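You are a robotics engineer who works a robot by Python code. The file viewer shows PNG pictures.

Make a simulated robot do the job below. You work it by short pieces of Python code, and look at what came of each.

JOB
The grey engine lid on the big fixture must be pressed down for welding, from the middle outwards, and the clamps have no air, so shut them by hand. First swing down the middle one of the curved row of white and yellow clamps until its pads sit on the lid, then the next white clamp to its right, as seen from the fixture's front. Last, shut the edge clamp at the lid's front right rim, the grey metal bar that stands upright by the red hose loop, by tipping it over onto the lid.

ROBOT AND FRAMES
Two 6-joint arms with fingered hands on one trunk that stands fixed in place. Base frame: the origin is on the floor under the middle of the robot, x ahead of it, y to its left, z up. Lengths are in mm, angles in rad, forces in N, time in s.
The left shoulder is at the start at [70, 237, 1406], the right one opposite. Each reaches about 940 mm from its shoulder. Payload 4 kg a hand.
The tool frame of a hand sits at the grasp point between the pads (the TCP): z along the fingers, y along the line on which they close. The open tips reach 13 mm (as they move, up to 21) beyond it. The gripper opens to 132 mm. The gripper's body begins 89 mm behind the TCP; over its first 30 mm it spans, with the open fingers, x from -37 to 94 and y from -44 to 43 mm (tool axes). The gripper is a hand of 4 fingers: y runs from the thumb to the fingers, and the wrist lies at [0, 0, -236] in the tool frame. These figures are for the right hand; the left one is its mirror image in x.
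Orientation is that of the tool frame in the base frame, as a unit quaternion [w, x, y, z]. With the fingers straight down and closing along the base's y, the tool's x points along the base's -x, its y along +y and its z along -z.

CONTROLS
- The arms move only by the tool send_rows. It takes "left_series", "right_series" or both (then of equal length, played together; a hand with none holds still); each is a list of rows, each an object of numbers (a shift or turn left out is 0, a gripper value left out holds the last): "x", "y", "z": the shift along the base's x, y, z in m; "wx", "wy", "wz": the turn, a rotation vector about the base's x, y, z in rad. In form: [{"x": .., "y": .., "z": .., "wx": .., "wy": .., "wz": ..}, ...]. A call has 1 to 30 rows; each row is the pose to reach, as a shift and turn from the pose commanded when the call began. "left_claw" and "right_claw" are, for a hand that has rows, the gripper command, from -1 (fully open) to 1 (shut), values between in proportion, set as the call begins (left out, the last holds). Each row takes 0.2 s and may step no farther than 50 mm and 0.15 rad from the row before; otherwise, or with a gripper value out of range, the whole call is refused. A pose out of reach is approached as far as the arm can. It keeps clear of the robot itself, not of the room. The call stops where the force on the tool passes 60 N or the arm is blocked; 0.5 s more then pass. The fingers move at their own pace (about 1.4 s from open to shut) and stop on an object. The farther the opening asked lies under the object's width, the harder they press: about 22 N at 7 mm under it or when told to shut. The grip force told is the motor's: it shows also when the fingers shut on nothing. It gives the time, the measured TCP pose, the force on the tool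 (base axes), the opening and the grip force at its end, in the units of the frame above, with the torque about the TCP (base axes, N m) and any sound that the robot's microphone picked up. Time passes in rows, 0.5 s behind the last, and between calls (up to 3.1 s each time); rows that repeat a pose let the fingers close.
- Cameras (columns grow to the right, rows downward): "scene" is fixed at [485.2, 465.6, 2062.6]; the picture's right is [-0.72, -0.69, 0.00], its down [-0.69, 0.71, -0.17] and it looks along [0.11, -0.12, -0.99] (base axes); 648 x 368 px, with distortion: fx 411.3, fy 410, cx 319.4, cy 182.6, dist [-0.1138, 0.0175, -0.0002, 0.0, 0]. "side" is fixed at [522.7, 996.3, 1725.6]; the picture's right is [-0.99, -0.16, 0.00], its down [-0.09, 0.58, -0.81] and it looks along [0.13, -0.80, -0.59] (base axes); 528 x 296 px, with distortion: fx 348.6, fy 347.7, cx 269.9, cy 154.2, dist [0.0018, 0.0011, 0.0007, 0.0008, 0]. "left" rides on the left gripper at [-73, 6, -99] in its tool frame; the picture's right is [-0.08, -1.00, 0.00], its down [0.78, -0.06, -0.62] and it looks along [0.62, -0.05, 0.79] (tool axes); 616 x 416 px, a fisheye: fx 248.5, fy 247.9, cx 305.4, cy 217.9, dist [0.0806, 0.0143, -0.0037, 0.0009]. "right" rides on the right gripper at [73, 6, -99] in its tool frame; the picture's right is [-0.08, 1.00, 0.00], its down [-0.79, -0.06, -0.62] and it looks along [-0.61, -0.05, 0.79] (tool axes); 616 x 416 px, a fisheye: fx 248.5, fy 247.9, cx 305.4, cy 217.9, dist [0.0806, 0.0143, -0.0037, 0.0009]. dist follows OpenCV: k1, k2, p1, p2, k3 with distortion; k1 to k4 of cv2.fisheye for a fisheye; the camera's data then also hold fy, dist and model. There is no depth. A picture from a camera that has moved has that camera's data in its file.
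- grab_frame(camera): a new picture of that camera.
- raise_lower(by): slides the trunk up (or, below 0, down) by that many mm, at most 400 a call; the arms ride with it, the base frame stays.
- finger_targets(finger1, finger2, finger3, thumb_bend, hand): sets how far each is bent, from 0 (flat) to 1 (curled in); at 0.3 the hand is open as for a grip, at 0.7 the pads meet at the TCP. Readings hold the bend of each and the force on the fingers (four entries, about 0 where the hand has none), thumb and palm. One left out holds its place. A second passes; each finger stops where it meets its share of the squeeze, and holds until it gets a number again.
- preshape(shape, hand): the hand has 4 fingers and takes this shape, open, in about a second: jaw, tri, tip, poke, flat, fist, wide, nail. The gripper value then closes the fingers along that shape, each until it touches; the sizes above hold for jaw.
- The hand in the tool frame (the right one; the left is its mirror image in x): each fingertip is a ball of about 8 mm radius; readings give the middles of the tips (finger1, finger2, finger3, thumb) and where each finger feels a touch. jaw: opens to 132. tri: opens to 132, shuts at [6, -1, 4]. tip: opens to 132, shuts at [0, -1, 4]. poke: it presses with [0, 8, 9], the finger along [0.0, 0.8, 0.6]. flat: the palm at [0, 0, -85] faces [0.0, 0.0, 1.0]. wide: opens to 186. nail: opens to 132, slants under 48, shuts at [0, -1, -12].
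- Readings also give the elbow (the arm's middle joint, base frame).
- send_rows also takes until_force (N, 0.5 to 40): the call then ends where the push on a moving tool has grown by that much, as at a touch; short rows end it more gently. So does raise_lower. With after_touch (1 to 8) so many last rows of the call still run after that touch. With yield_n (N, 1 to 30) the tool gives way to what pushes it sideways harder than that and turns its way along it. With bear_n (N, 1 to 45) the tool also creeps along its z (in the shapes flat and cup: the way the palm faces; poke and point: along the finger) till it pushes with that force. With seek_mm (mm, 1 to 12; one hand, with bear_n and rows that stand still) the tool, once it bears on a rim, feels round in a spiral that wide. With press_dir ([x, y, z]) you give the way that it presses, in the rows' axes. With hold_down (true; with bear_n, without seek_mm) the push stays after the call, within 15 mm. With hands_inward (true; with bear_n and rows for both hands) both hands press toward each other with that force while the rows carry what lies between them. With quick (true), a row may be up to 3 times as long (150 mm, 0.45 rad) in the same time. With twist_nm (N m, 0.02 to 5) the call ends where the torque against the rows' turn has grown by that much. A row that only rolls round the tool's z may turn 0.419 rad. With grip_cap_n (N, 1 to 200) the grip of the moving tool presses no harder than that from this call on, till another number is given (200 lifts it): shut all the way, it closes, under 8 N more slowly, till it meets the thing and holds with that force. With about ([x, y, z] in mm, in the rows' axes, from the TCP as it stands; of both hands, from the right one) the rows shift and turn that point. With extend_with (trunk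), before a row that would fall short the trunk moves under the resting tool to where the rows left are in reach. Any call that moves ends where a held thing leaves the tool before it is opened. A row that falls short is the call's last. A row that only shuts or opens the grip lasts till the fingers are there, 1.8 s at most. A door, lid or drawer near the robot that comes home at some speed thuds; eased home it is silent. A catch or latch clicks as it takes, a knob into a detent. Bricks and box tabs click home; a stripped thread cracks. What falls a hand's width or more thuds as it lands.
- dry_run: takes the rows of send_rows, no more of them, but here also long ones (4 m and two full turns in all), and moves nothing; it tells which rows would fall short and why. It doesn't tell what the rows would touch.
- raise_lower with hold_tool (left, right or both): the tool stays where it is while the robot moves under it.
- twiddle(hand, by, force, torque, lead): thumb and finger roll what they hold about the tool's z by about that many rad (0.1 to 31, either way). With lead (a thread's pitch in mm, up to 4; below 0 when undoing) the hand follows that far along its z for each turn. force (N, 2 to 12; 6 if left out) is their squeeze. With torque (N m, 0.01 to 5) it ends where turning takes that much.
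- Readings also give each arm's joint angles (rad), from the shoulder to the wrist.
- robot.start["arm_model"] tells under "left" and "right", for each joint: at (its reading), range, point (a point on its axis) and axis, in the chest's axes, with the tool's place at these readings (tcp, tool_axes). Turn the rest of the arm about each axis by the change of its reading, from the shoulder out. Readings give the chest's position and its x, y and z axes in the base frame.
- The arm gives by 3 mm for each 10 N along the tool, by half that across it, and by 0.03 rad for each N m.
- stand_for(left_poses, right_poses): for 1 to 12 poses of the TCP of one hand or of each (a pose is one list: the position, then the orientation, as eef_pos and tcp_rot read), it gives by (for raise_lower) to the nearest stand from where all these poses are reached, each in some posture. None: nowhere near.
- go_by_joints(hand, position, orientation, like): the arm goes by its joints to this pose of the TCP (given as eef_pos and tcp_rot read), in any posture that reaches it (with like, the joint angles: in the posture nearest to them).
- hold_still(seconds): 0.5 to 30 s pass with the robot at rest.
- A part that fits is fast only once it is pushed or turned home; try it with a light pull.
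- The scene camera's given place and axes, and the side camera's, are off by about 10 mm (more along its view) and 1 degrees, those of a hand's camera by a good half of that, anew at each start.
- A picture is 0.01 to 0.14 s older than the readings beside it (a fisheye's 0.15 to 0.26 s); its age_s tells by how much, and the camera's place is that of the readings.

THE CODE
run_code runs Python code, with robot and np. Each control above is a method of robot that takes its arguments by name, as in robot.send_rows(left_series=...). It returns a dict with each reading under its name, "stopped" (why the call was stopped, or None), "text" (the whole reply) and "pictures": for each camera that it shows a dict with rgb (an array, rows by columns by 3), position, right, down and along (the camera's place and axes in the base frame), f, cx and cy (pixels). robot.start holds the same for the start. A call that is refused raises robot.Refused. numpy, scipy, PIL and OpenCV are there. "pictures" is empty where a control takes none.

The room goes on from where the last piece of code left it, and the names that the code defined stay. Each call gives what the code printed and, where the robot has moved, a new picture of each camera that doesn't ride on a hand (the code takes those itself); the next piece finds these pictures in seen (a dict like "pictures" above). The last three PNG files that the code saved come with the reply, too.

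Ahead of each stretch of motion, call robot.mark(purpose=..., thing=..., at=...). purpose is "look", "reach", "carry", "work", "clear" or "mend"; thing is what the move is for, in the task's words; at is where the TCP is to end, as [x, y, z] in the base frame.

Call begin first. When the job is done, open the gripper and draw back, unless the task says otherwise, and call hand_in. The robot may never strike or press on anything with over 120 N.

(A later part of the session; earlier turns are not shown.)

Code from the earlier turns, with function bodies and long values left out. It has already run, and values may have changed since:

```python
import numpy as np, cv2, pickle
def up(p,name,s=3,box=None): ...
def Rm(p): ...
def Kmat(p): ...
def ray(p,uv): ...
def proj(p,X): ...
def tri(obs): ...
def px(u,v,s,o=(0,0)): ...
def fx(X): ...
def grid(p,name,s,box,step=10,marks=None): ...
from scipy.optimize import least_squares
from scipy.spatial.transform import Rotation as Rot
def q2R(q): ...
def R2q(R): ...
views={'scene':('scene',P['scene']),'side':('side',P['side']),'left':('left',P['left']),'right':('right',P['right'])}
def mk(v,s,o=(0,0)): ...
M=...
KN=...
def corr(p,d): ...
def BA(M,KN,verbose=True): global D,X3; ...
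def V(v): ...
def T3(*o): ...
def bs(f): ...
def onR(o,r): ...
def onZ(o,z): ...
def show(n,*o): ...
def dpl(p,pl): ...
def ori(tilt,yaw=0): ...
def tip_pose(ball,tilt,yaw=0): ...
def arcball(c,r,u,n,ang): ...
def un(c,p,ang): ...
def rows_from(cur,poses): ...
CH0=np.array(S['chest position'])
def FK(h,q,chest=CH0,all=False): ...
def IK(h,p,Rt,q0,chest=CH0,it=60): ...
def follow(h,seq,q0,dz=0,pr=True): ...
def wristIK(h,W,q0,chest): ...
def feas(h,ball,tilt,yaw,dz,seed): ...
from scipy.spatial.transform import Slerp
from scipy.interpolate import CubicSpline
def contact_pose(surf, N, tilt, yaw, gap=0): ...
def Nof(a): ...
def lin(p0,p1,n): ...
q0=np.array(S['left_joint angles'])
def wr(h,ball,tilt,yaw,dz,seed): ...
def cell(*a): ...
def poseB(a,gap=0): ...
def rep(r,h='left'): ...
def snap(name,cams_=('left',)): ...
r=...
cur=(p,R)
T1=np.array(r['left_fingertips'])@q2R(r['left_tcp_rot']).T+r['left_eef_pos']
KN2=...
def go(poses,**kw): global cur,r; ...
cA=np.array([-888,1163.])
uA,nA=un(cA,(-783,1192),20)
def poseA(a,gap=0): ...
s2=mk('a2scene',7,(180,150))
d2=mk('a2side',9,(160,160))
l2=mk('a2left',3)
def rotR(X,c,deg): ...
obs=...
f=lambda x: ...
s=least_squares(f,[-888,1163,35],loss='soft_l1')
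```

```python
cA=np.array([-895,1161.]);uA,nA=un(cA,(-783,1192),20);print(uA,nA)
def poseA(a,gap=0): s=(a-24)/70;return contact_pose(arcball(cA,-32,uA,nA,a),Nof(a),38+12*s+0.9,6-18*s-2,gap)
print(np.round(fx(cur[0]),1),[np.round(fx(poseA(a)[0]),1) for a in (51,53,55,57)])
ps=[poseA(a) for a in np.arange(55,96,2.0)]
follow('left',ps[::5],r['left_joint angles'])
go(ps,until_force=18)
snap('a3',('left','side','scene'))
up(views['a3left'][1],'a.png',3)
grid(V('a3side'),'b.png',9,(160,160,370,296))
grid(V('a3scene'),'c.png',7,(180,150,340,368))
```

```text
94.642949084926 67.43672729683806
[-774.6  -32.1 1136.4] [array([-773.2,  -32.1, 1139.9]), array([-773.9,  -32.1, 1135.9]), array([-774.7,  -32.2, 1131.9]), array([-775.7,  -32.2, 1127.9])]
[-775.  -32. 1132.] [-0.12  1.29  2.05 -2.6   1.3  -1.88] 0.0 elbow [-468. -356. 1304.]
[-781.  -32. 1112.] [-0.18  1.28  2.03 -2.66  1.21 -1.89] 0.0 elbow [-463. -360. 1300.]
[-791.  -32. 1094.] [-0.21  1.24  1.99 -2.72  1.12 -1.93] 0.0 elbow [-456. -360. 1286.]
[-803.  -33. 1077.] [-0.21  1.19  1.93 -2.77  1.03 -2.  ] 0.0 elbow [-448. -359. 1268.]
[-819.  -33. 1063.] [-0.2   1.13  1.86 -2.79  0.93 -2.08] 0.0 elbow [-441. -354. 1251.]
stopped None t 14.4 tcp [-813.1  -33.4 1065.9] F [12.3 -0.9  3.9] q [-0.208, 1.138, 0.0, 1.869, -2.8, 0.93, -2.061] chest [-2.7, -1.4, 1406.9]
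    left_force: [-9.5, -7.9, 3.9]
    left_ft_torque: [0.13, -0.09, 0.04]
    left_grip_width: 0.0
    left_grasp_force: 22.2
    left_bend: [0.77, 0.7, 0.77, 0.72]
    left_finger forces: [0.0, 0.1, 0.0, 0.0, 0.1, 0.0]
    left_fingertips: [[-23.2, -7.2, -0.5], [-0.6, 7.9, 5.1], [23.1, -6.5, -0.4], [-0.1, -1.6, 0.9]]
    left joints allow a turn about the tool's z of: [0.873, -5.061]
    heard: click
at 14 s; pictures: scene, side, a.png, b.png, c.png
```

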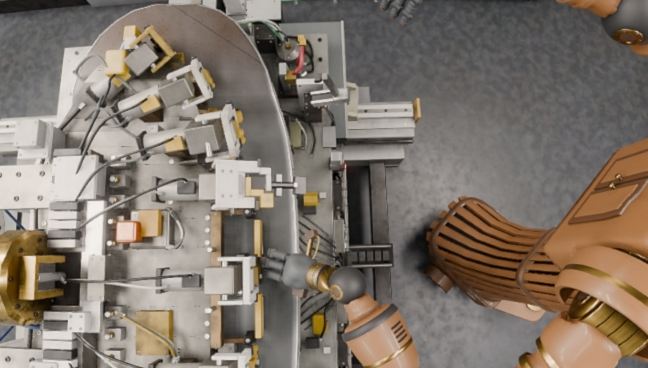

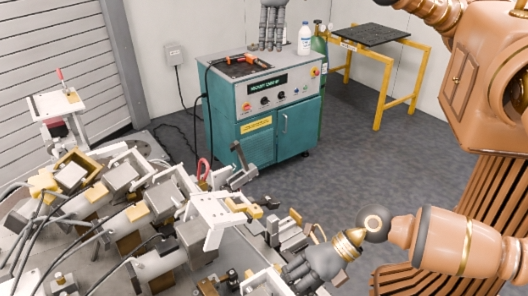

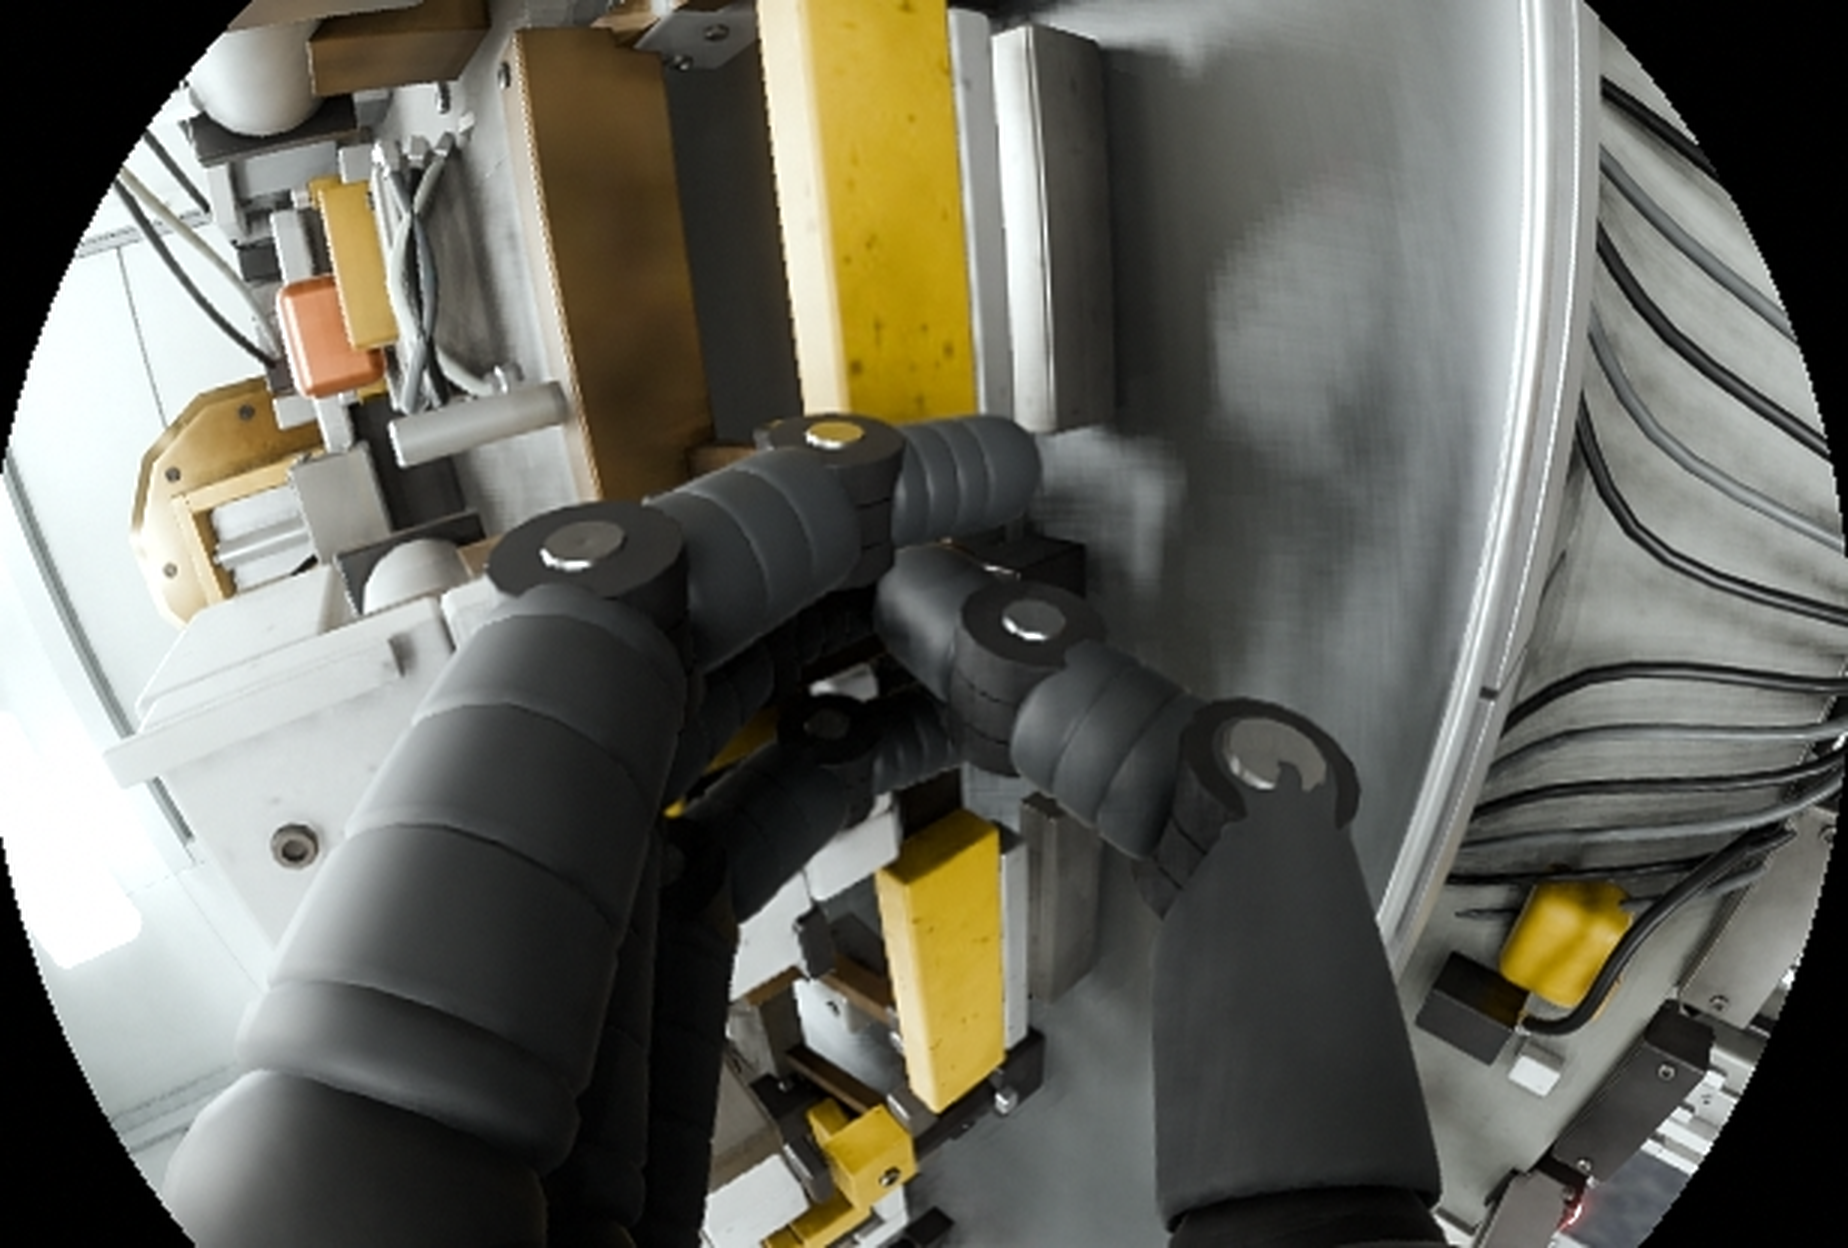

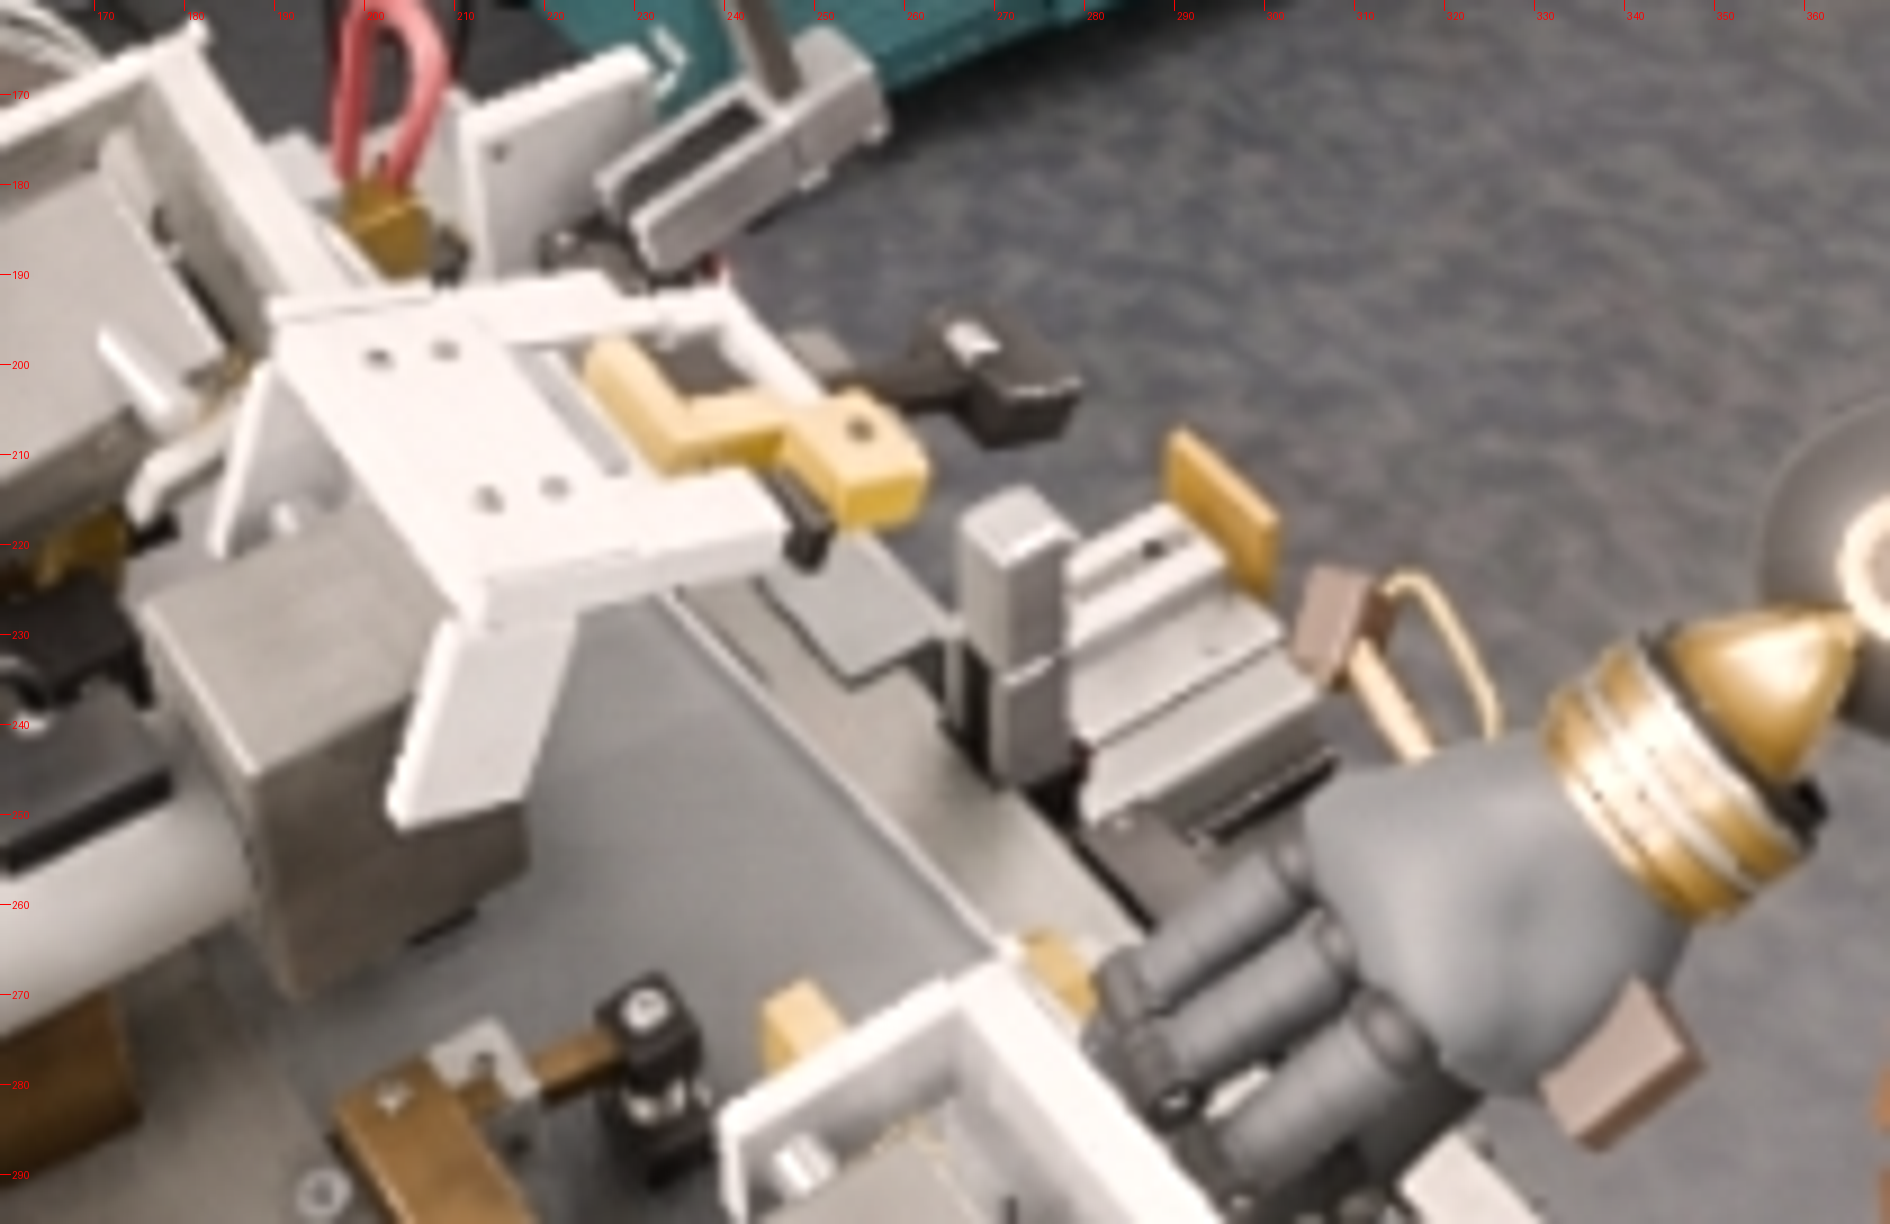

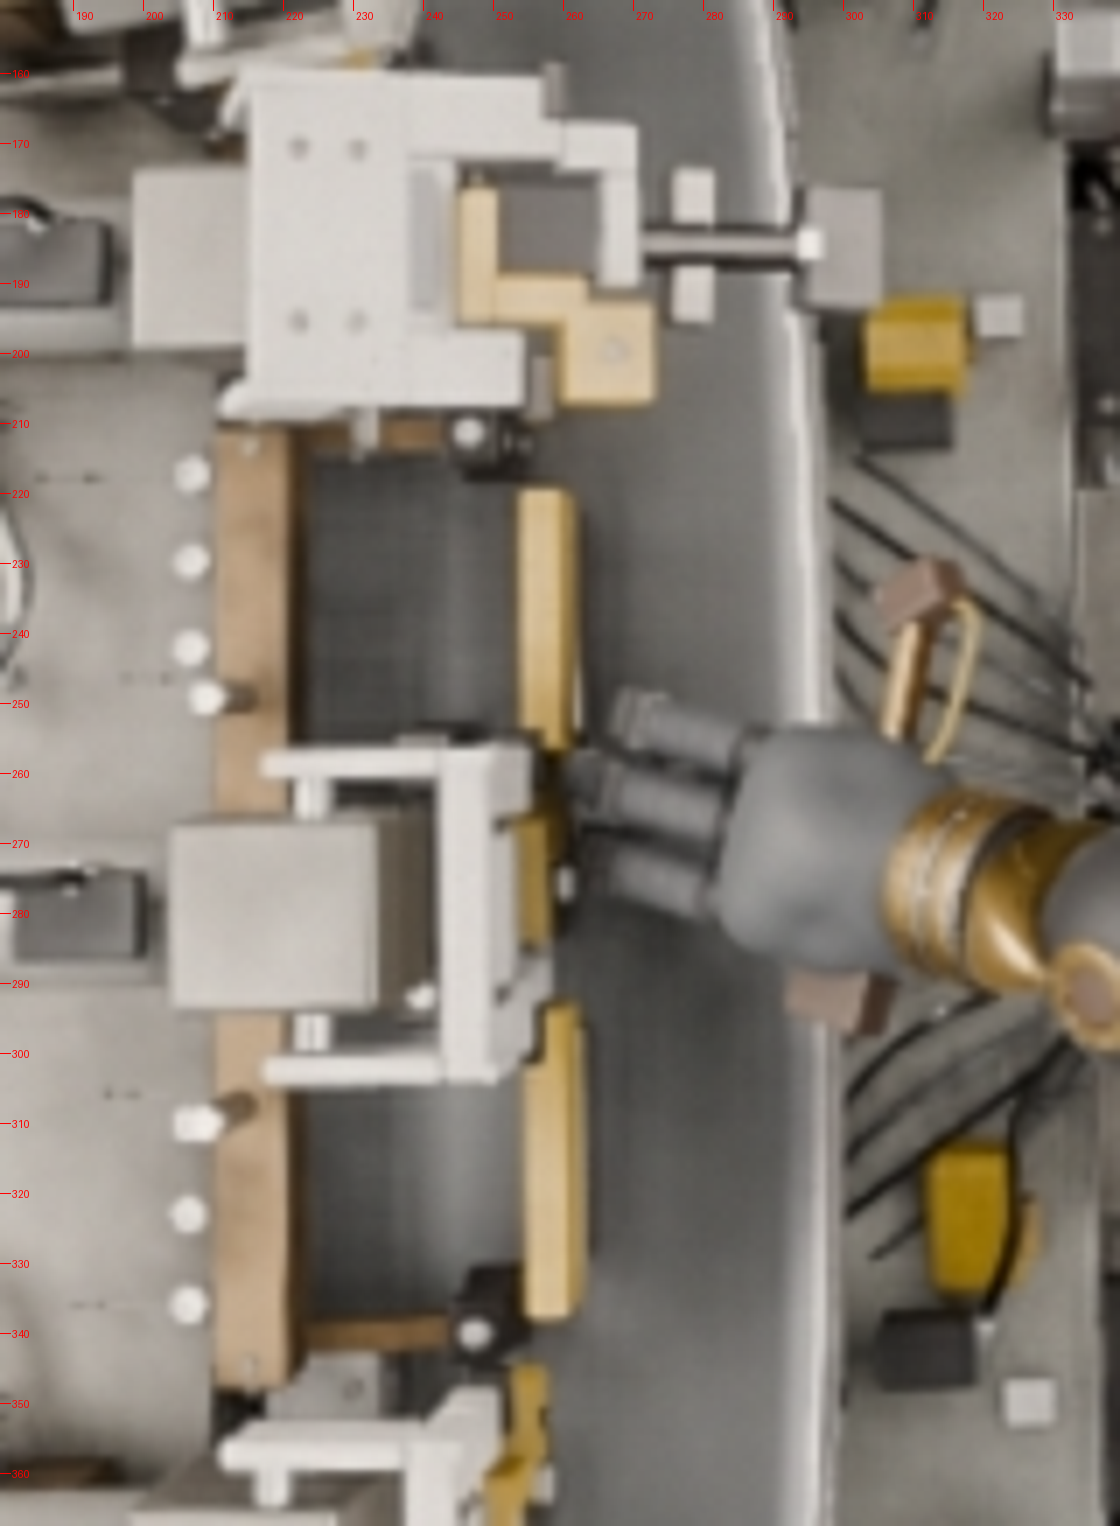

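```python
l3=mk('a3left',3)
obs=[('YL_fl',l3(1003,1063)),('WR_fl',l3(1113,422)),('Ah3',l3(293,845)),('YL_fr',l3(999,828))]
for k,o in obs:
    f=lambda x:proj(V(o[0]),rotR(X3[k],cA,x[0]))[0]-o[1]
    s=least_squares(f,[68]);print(k,s.x,np.round(f(s.x),1))
print(r['text'])
cB=np.array([-907,1173.]);uB,nB=un(cB,(-796,1205),20);print(uB,nB)
TIPS=np.array(r['left_fingertips'])
def contact2(surf,N,R,gap=0):
    Nb=bs(N);balls=TIPS@R.T
    h=-(balls[[1,3]]@Nb).min()+8
    mid=R@np.array([0,4,4.]);mid=mid-(mid@Nb)*Nb
    return bs(surf)-mid+Nb*(h+gap),R
def poseB(a,gap=0): s=(a-20)/70;return contact2(arcball(cB,101,uB,nB,a),Nof(a),ori(40+12*s,-20-12*s),gap)
for a in (20,40,60,80,90):
    p,R=poseB(a);print(a,np.round(fx(p)),np.round((TIPS@R.T+p-bs(arcball(cB,101,uB,nB,a)))@bs(Nof(a))-8,1),np.round([fx(x)[1] for x in TIPS@R.T+p]))
_=follow('left',[tip_pose((-760,-10,1110),46,-14),tip_pose((-715,40,1190),44,-16),tip_pose((-740,80,1240),42,-20),poseB(20,20)]+[poseB(a) for a in (20,40,60,80,95)],r['left_joint angles'])
```

```text
YL_fl [67.82715404] [ 5.9 -2. ]
WR_fl [69.7231618] [ 1.4 -5.6]
Ah3 [-74.4448857] [-2.3 -2.8]
YL_fr [68.45832878] [ 2.9 -1.4]
t: 14.4
left_eef_pos: [561.7, 588.9, 1065.9]
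left_tcp_rot: [0.218, 0.452, 0.78, 0.374]
left_force: [-9.5, -7.9, 3.9]
left_ft_torque: [0.13, -0.09, 0.04]
left_grip_width: 0.0
left_grasp_force: 22.2
left_shape: jaw
left_bend: [0.77, 0.7, 0.77, 0.72]
left_finger forces: [0.0, 0.1, 0.0, 0.0, 0.1, 0.0]
left_fingertips: [[-23.2, -7.2, -0.5], [-0.6, 7.9, 5.1], [23.1, -6.5, -0.4], [-0.1, -1.6, 0.9]]
left_joint angles: [-0.208, 1.138, 0.0, 1.869, -2.8, 0.93, -2.061]
left_elbow: [67.7, 560.8, 1254.2]
right_eef_pos: [675.1, 18.8, 1412.1]
right_tcp_rot: [0.001, 0.0, 1.0, 0.001]
right_force: [0.7, 0.1, 0.4]
right_ft_torque: [0.03, 0.04, 0.0]
right_grip_width: 132.3
right_grasp_force: 0.1
right_shape: jaw
right_bend: [0.3, 0.3, 0.3, 0.3]
right_finger forces: [0.1, 0.0, 0.0, 0.0, 0.0, 0.0]
right_fingertips: [[23.5, 74.0, 5.0], [0.3, 73.9, 5.0], [-23.3, 74.2, 5.1], [0.0, -74.8, 4.4]]
right_joint angles: [1.855, -0.377, 0.0, 0.178, 0.115, -2.011, -1.159]
right_elbow: [381.8, -103.8, 1529.0]
left joints allow a turn about the tool's z of: [0.873, -5.061]
trunk travel left (down, up): [-889.0, 51.0]
chest position: [-2.7, -1.4, 1406.9]
chest axes: [[1.0, 0.0, 0.0018], [0.0, 1.0, 0.0017], [-0.0018, -0.0017, 1.0]]
heard: click
93.36123632081443 68.0343997742983
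20 [-788.   99. 1213.] [ 2.4  0.  -2.8  0.4] [119. 103.  76.  99.]
40 [-781.   99. 1172.] [ 9.7  0.  -2.2  3. ] [118. 103.  76.  99.]
60 [-788.   98. 1131.] [16.4  0.  -1.9  5.2] [117. 103.  76.  98.]
80 [-809.   98. 1094.] [21.7  0.  -1.7  6.9] [116. 103.  76.  98.]
90 [-824.   98. 1079.] [23.6  0.  -1.4  7.5] [115. 103.  76.  98.]
[-751.  -12. 1108.] [-0.34  1.46  2.11 -2.65  1.06 -1.75] 0.1 elbow [-475. -366. 1359.]
[-706.   37. 1188.] [ 0.07  1.14  2.26 -2.55  1.53 -2.1 ] 0.0 elbow [-471. -327. 1259.]
[-731.   77. 1238.] [ 0.41  0.84  2.13 -2.6   1.78 -2.46] 0.0 elbow [-489. -227. 1198.]
[-781.   99. 1231.] [ 0.54  0.68  1.91 -2.72  1.78 -2.65] 0.0 elbow [-495. -165. 1184.]
[-788.   99. 1213.] [ 0.51  0.68  1.89 -2.73  1.72 -2.65] 0.0 elbow [-490. -170. 1178.]
[-781.   99. 1172.] [ 0.35  0.73  1.93 -2.7   1.53 -2.62] 0.1 elbow [-468. -209. 1166.]
[-788.   98. 1131.] [ 0.23  0.76  1.91 -2.71  1.32 -2.63] 0.1 elbow [-450. -236. 1159.]
[-809.   98. 1094.] [ 0.17  0.75  1.81 -2.7   1.1  -2.7 ] 0.1 elbow [-439. -246. 1153.]
[-832.   98. 1072.] [ 0.16  0.74  1.7  -2.66  0.94 -2.8 ] 0.1 elbow [-437. -244. 1150.]
at 14 s; pictures: none, as the robot has not moved
```

```python
def poseB(a,gap=0): s=(a-20)/70;return contact2(arcball(cB,106,uB,nB,a),Nof(a),ori(40+11*s,-19-9*s),gap)
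def spline(wps,n):
    Pn=np.array([w[0] for w in wps]);d=np.r_[0,np.cumsum(np.linalg.norm(np.diff(Pn,axis=0),axis=1))];d/=d[-1]
    cs=CubicSpline(d,Pn,bc_type='natural');sl=Slerp(d,Rot.from_matrix([w[1] for w in wps]))
    t=np.linspace(0,1,n+1)[1:];s=np.clip(0.35*t+0.65*(3*t**2-2*t**3),0,1)
    return [(cs(x),sl(x).as_matrix()) for x in s]
wp=lambda f,t,y:(bs(f),ori(t,y))
path=spline([cur,wp((-775,-26,1095),48,-14),wp((-748,5,1185),44,-15),wp((-762,68,1245),41,-18),poseB(20,28),poseB(20,7)],13)
_=follow('left',path,r['left_joint angles'])
print(robot.dry_run(left_series=rows_from(cur,path+[poseB(a) for a in (20,35,50,65,80,95)]))['text'])
robot.mark(purpose='reach',thing='next white clamp to the right of the middle one',at=[float(v) for v in path[-1][0]])
go(path)
snap('b1',('left','side','scene'))
up(views['b1left'][1],'a.png',3)
grid(V('b1side'),'b.png',9,(160,130,370,296))
grid(V('b1scene'),'c.png',7,(180,130,340,368))
```

```text
[-809.  -32. 1069.] [-0.23  1.18  1.9  -2.78  0.95 -2.02] 0.0 elbow [-445. -360. 1266.]
[-794.  -30. 1079.] [-0.28  1.27  1.96 -2.76  0.97 -1.93] 0.1 elbow [-453. -367. 1294.]
[-777.  -27. 1093.] [-0.36  1.43  2.02 -2.72  0.97 -1.77] 0.1 elbow [-470. -369. 1347.]
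[-763.  -21. 1113.] [-0.35  1.48  2.08 -2.65  1.01 -1.75] 9.7 elbow [-477. -365. 1366.]
[-753.  -14. 1139.] [-0.26  1.48  2.13 -2.54  1.09 -1.82] 23.9 elbow [-479. -363. 1365.]
[-749.   -3. 1168.] [-0.14  1.44  2.15 -2.46  1.2  -1.91] 15.6 elbow [-480. -360. 1356.]
[-748.   11. 1197.] [-0.08  1.52  2.15 -2.36  1.21 -1.92] 0.2 elbow [-485. -358. 1384.]
[-751.   29. 1222.] [ 0.21  1.17  2.12 -2.43  1.52 -2.23] 0.0 elbow [-487. -317. 1275.]
[-757.   52. 1239.] [ 0.39  0.95  2.07 -2.52  1.71 -2.41] 0.0 elbow [-495. -256. 1224.]
[-766.   79. 1247.] [ 0.51  0.77  2.   -2.65  1.81 -2.55] 0.0 elbow [-499. -194. 1197.]
[-775.  100. 1243.] [ 0.57  0.66  1.93 -2.75  1.82 -2.64] 0.0 elbow [-497. -156. 1185.]
[-782.  106. 1231.] [ 0.56  0.64  1.9  -2.77  1.79 -2.66] 0.0 elbow [-493. -151. 1180.]
[-786.  104. 1219.] [ 0.54  0.65  1.89 -2.77  1.76 -2.65] 0.2 elbow [-490. -156. 1176.]
left hand would fall short: row 4, 5, 6, 7 (row 4: the arm can't take that pose from this posture; short by 14.0 mm and 0.0 rad; another posture of the arm reaches the last pose; with extend_with the robot looks for a place from which the rows are in reach)
left fingertips at the last pose, as now bent (base frame): [[672.0, 480.0, 1067.0], [679.0, 506.0, 1075.0], [660.0, 524.0, 1067.0], [670.0, 503.0, 1070.0]]
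stopped None t 15.8 tcp [-771.6  -24.2 1099.3] F [0.2 0.4 0.2] q [-0.414, 1.539, 0.0, 2.049, -2.702, 0.944, -1.651] chest [-1.1, 0.5, 1405.4]
    left_force: [0.1, -0.4, 0.2]
    left_ft_torque: [0.01, 0.01, -0.01]
    left_grip_width: 0.0
    left_grasp_force: 21.8
    left_bend: [0.76, 0.68, 0.76, 0.72]
    left_finger forces: [0.0, 0.0, 0.0, 0.1, 0.0, 0.0]
    left_fingertips: [[-22.3, -4.8, 1.9], [0.1, 9.8, 6.9], [23.5, -5.3, 0.2], [0.5, -1.2, 1.0]]
    left hand out of reach, approached as far as the arm can: row 4 (row 4: the arm can't take that pose from this posture; short by 15.0 mm and 0.017 rad)
    left joints allow a turn about the tool's z of: [1.396, -4.712]
at 17 s; pictures: scene, side, a.png, b.png, c.png
```

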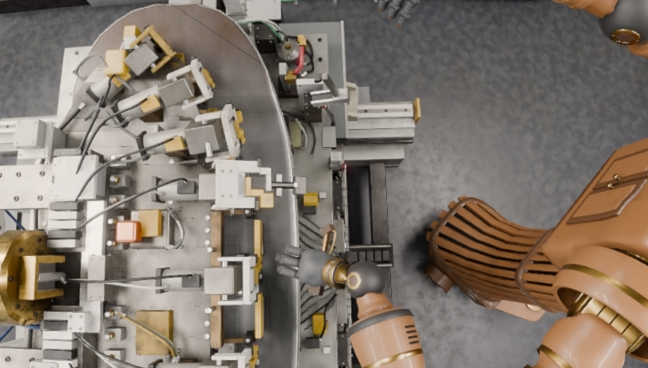

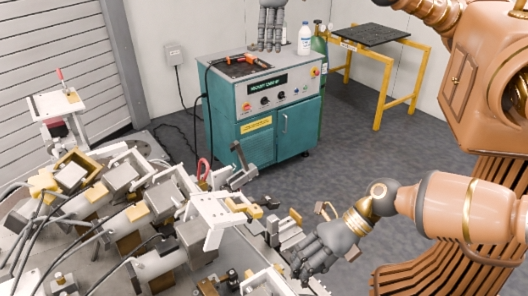

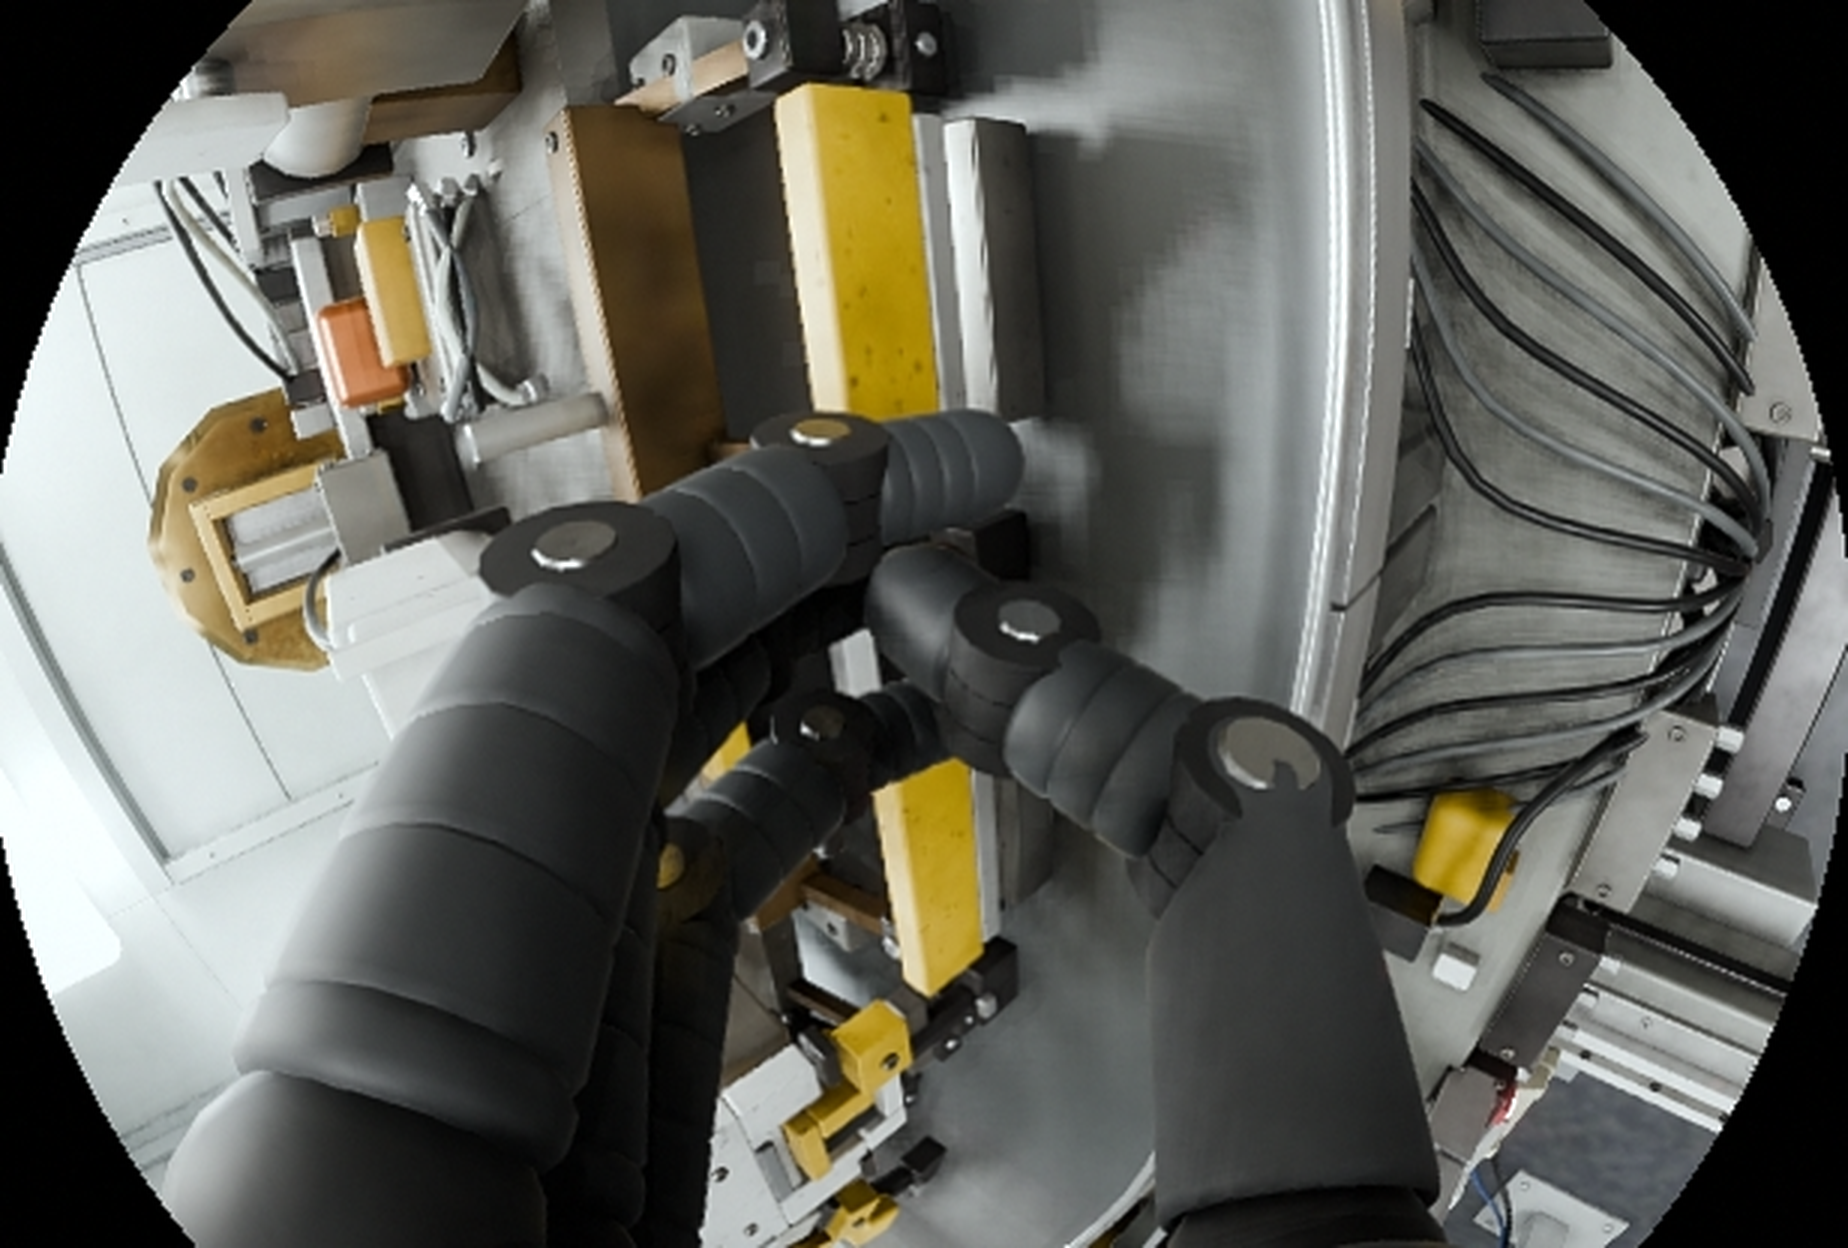

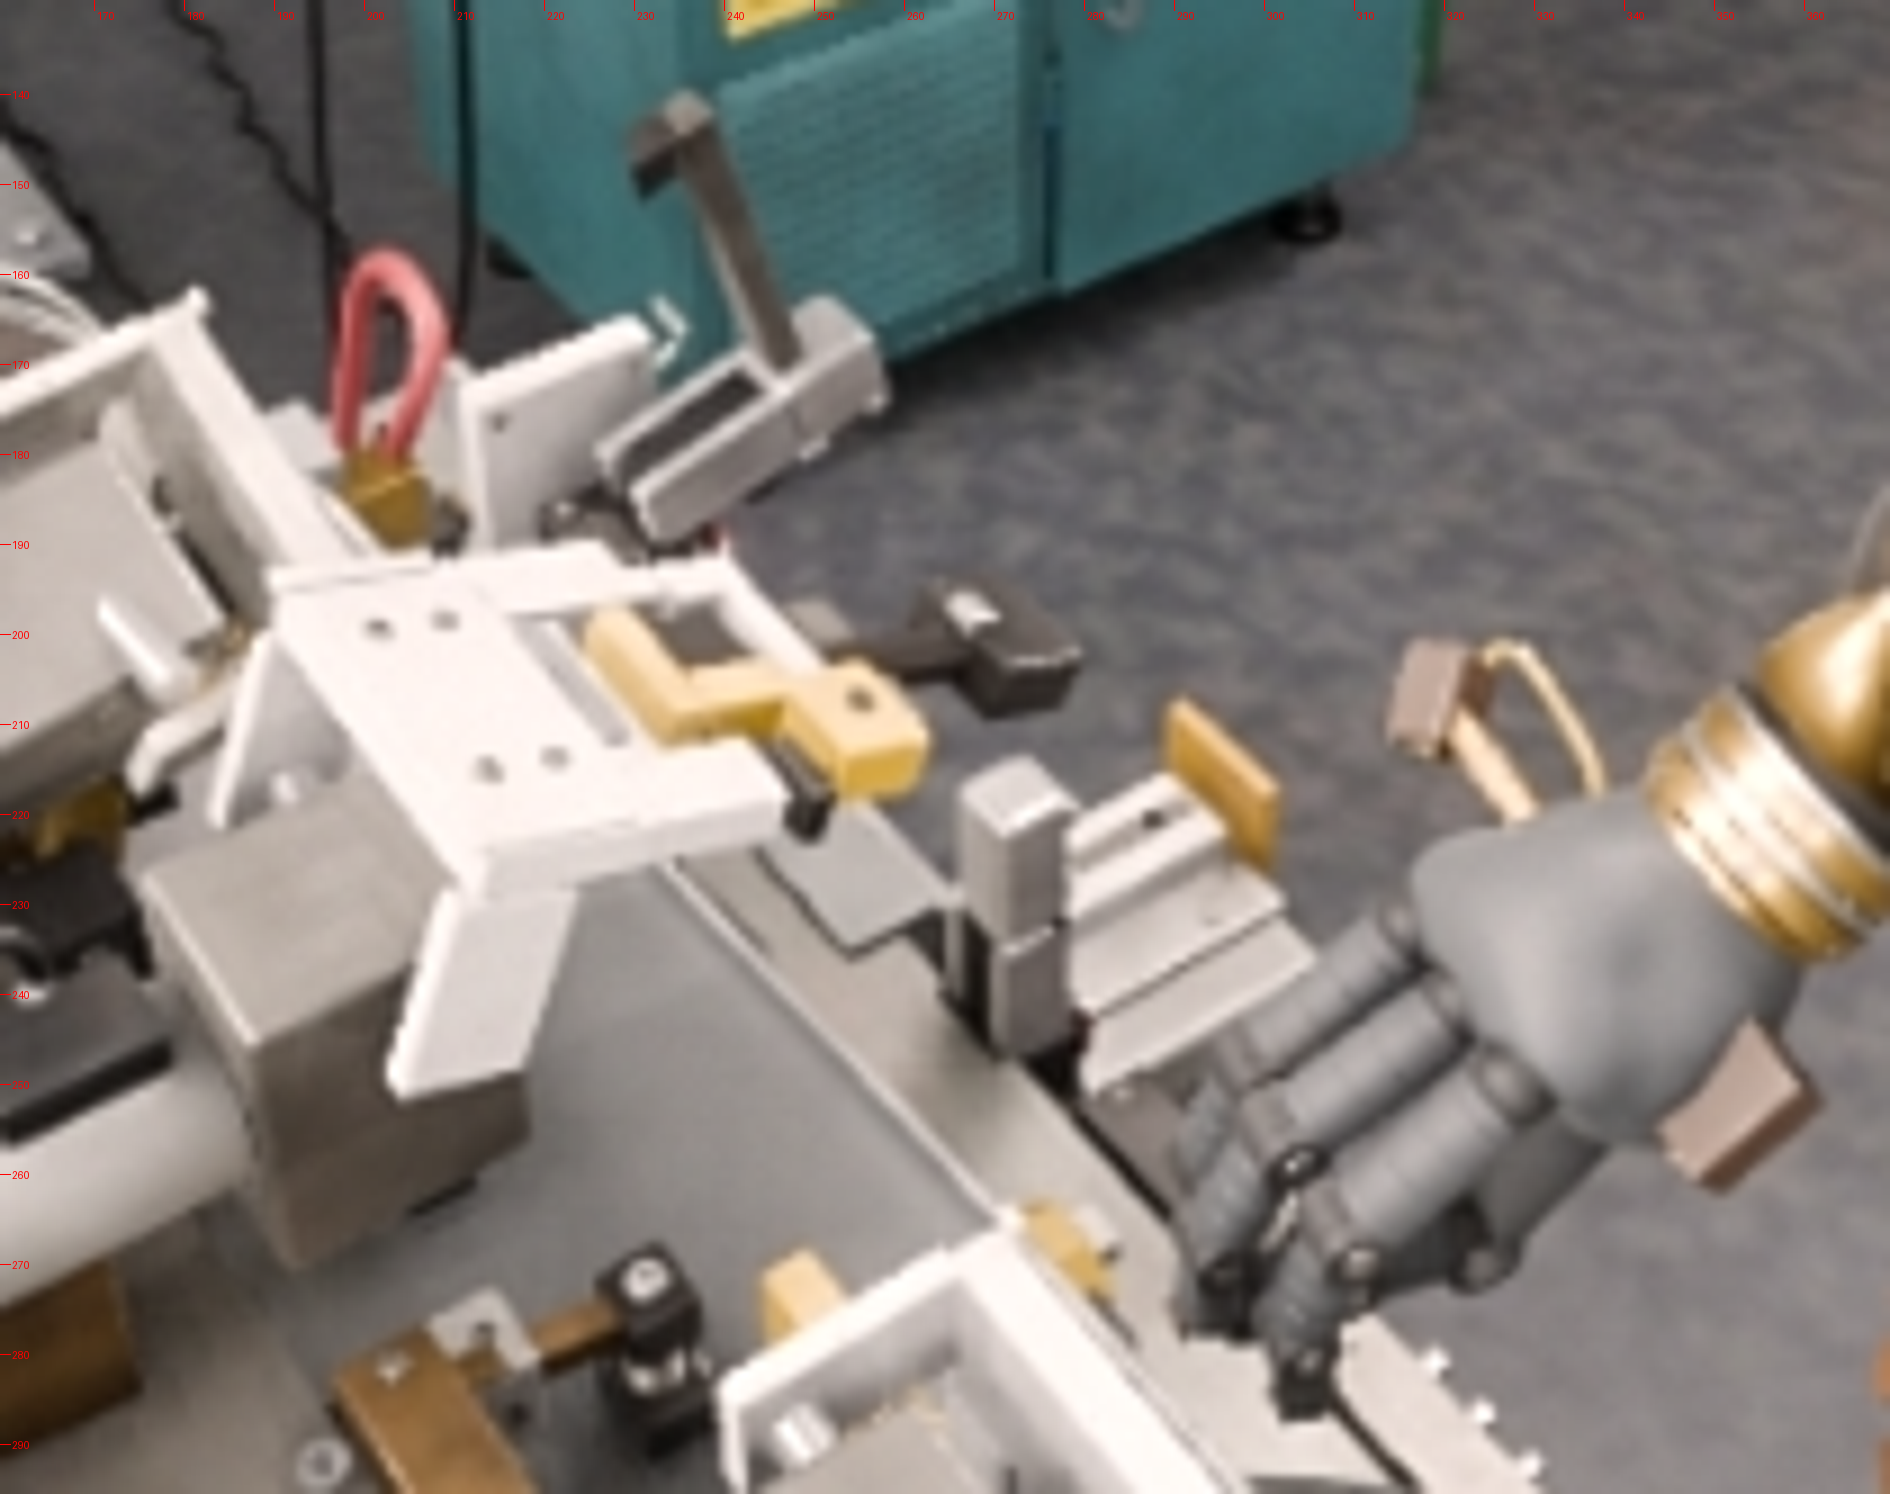

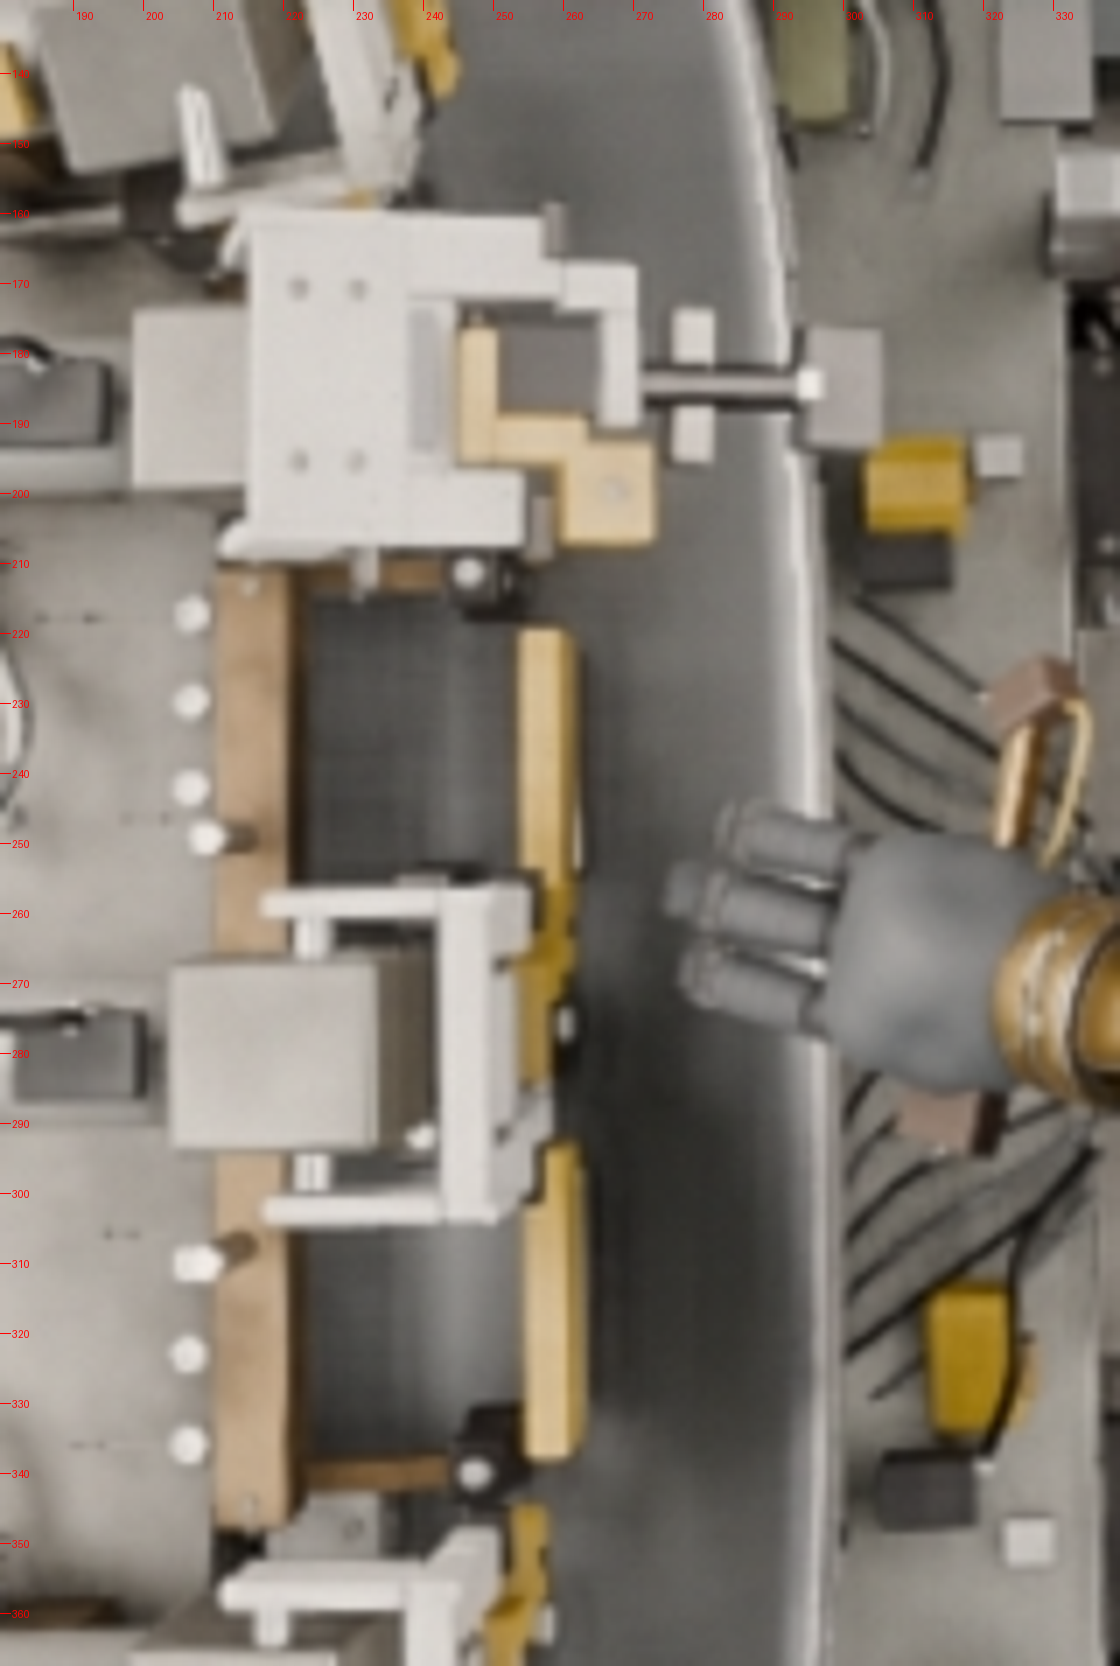

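```python
meas=(np.array(r['left_eef_pos']),q2R(r['left_tcp_rot']))
d=robot.dry_run(left_series=[dict(x=0.0)]);print(d['text'])
print(np.round(np.array(r['left_fingertips'])@meas[1].T+meas[0]))
cur=meas
def det(q):
    T,R,pts,axs=FK('left',q,CH0,True);return np.linalg.det(np.array([np.cross(axs[i],pts[5]-pts[i]) for i in (0,1,3)]))/1e6
print(det(q0),det(np.array(r['left_joint angles'])),det(np.array([0.4,1.12,0,2.06,-2.47,1.91,-2.06])))
path=spline([cur,wp((-772,-12,1135),45,-9),wp((-764,18,1205),42,-9),wp((-768,68,1244),41,-15),poseB(20,28),poseB(20,7)],11)
o=follow('left',path,r['left_joint angles']);print([round(det(q),1) for q,e in o])
print(robot.dry_run(left_series=rows_from(cur,path+[poseB(a) for a in (20,35,50,65,80,95)]))['text'])
# hand points against the open clamp
HP=np.array([[0,10,7],[-23,-5,2],[23,-5,0],[-73,6,-99],[-85,6,-95],[0,-42,-35],[-23,42,-35],[23,42,-35]])
for p,R in path: print([np.round(fx(x)).astype(int).tolist() for x in HP[[1,4,5,6]]@R.T+p])
```

```text
every row is in reach
left fingertips at the last pose, as now bent (base frame): [[547.0, 532.0, 1096.0], [548.0, 559.0, 1103.0], [524.0, 572.0, 1096.0], [538.0, 553.0, 1099.0]]
[[ 548.  533. 1094.]
 [ 548.  559. 1102.]
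 [ 523.  572. 1095.]
 [ 538.  554. 1098.]]
-11.326946981386936 0.8573595805983852 11.532665140405724
[-772.  -21. 1110.] [-0.3   1.42  2.06 -2.65  1.05 -1.8 ] 0.2 elbow [-472. -366. 1346.]
[-772.  -15. 1126.] [-0.16  1.29  2.06 -2.62  1.21 -1.94] 0.2 elbow [-466. -358. 1304.]
[-771.   -8. 1147.] [-0.04  1.23  2.07 -2.59  1.33 -2.02] 0.1 elbow [-468. -346. 1283.]
[-7.680e+02  1.000e+00  1.171e+03] [ 0.06  1.18  2.08 -2.55  1.44 -2.09] 0.1 elbow [-474. -332. 1271.]
[-765.   13. 1196.] [ 0.19  1.09  2.08 -2.55  1.58 -2.18] 0.1 elbow [-480. -306. 1248.]
[-763.   29. 1220.] [ 0.31  0.99  2.07 -2.57  1.68 -2.29] 0.0 elbow [-488. -275. 1229.]
[-765.   50. 1237.] [ 0.42  0.88  2.04 -2.62  1.77 -2.41] 0.0 elbow [-495. -234. 1210.]
[-770.   78. 1246.] [ 0.52  0.74  1.98 -2.7   1.83 -2.54] 0.0 elbow [-498. -186. 1193.]
[-776.  100. 1243.] [ 0.57  0.66  1.93 -2.76  1.83 -2.64] 0.0 elbow [-497. -153. 1184.]
[-782.  106. 1231.] [ 0.56  0.64  1.9  -2.77  1.79 -2.66] 0.0 elbow [-493. -150. 1179.]
[-786.  104. 1219.] [ 0.54  0.65  1.89 -2.77  1.76 -2.65] 0.2 elbow [-490. -156. 1176.]
[np.float64(3.9), np.float64(7.2), np.float64(8.8), np.float64(9.8), np.float64(11.9), np.float64(14.3), np.float64(17.6), np.float64(22.1), np.float64(25.8), np.float64(27.2), np.float64(27.4)]
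every row is in reach
left fingertips at the last pose, as now bent (base frame): [[674.0, 480.0, 1069.0], [681.0, 506.0, 1077.0], [662.0, 525.0, 1069.0], [670.0, 503.0, 1072.0]]
[[-765, 1, 1105], [-690, 48, 1179], [-719, -32, 1103], [-770, 2, 1164]]
[[-766, 7, 1121], [-694, 57, 1197], [-719, -25, 1121], [-772, 8, 1181]]
[[-765, 15, 1142], [-696, 66, 1219], [-717, -16, 1143], [-773, 16, 1202]]
[[-762, 24, 1167], [-695, 76, 1245], [-714, -7, 1168], [-771, 25, 1226]]
[[-759, 35, 1192], [-693, 88, 1271], [-711, 4, 1194], [-769, 37, 1251]]
[[-757, 51, 1215], [-690, 101, 1294], [-710, 19, 1218], [-767, 53, 1274]]
[[-757, 72, 1232], [-689, 120, 1313], [-712, 38, 1236], [-768, 75, 1291]]
[[-761, 99, 1241], [-691, 144, 1322], [-717, 63, 1245], [-772, 102, 1300]]
[[-767, 121, 1238], [-696, 163, 1319], [-724, 83, 1243], [-778, 125, 1297]]
[[-772, 127, 1226], [-701, 168, 1307], [-730, 88, 1230], [-783, 131, 1284]]
[[-776, 125, 1214], [-705, 166, 1296], [-734, 86, 1219], [-787, 129, 1273]]
at 19 s; pictures: scene, side
```

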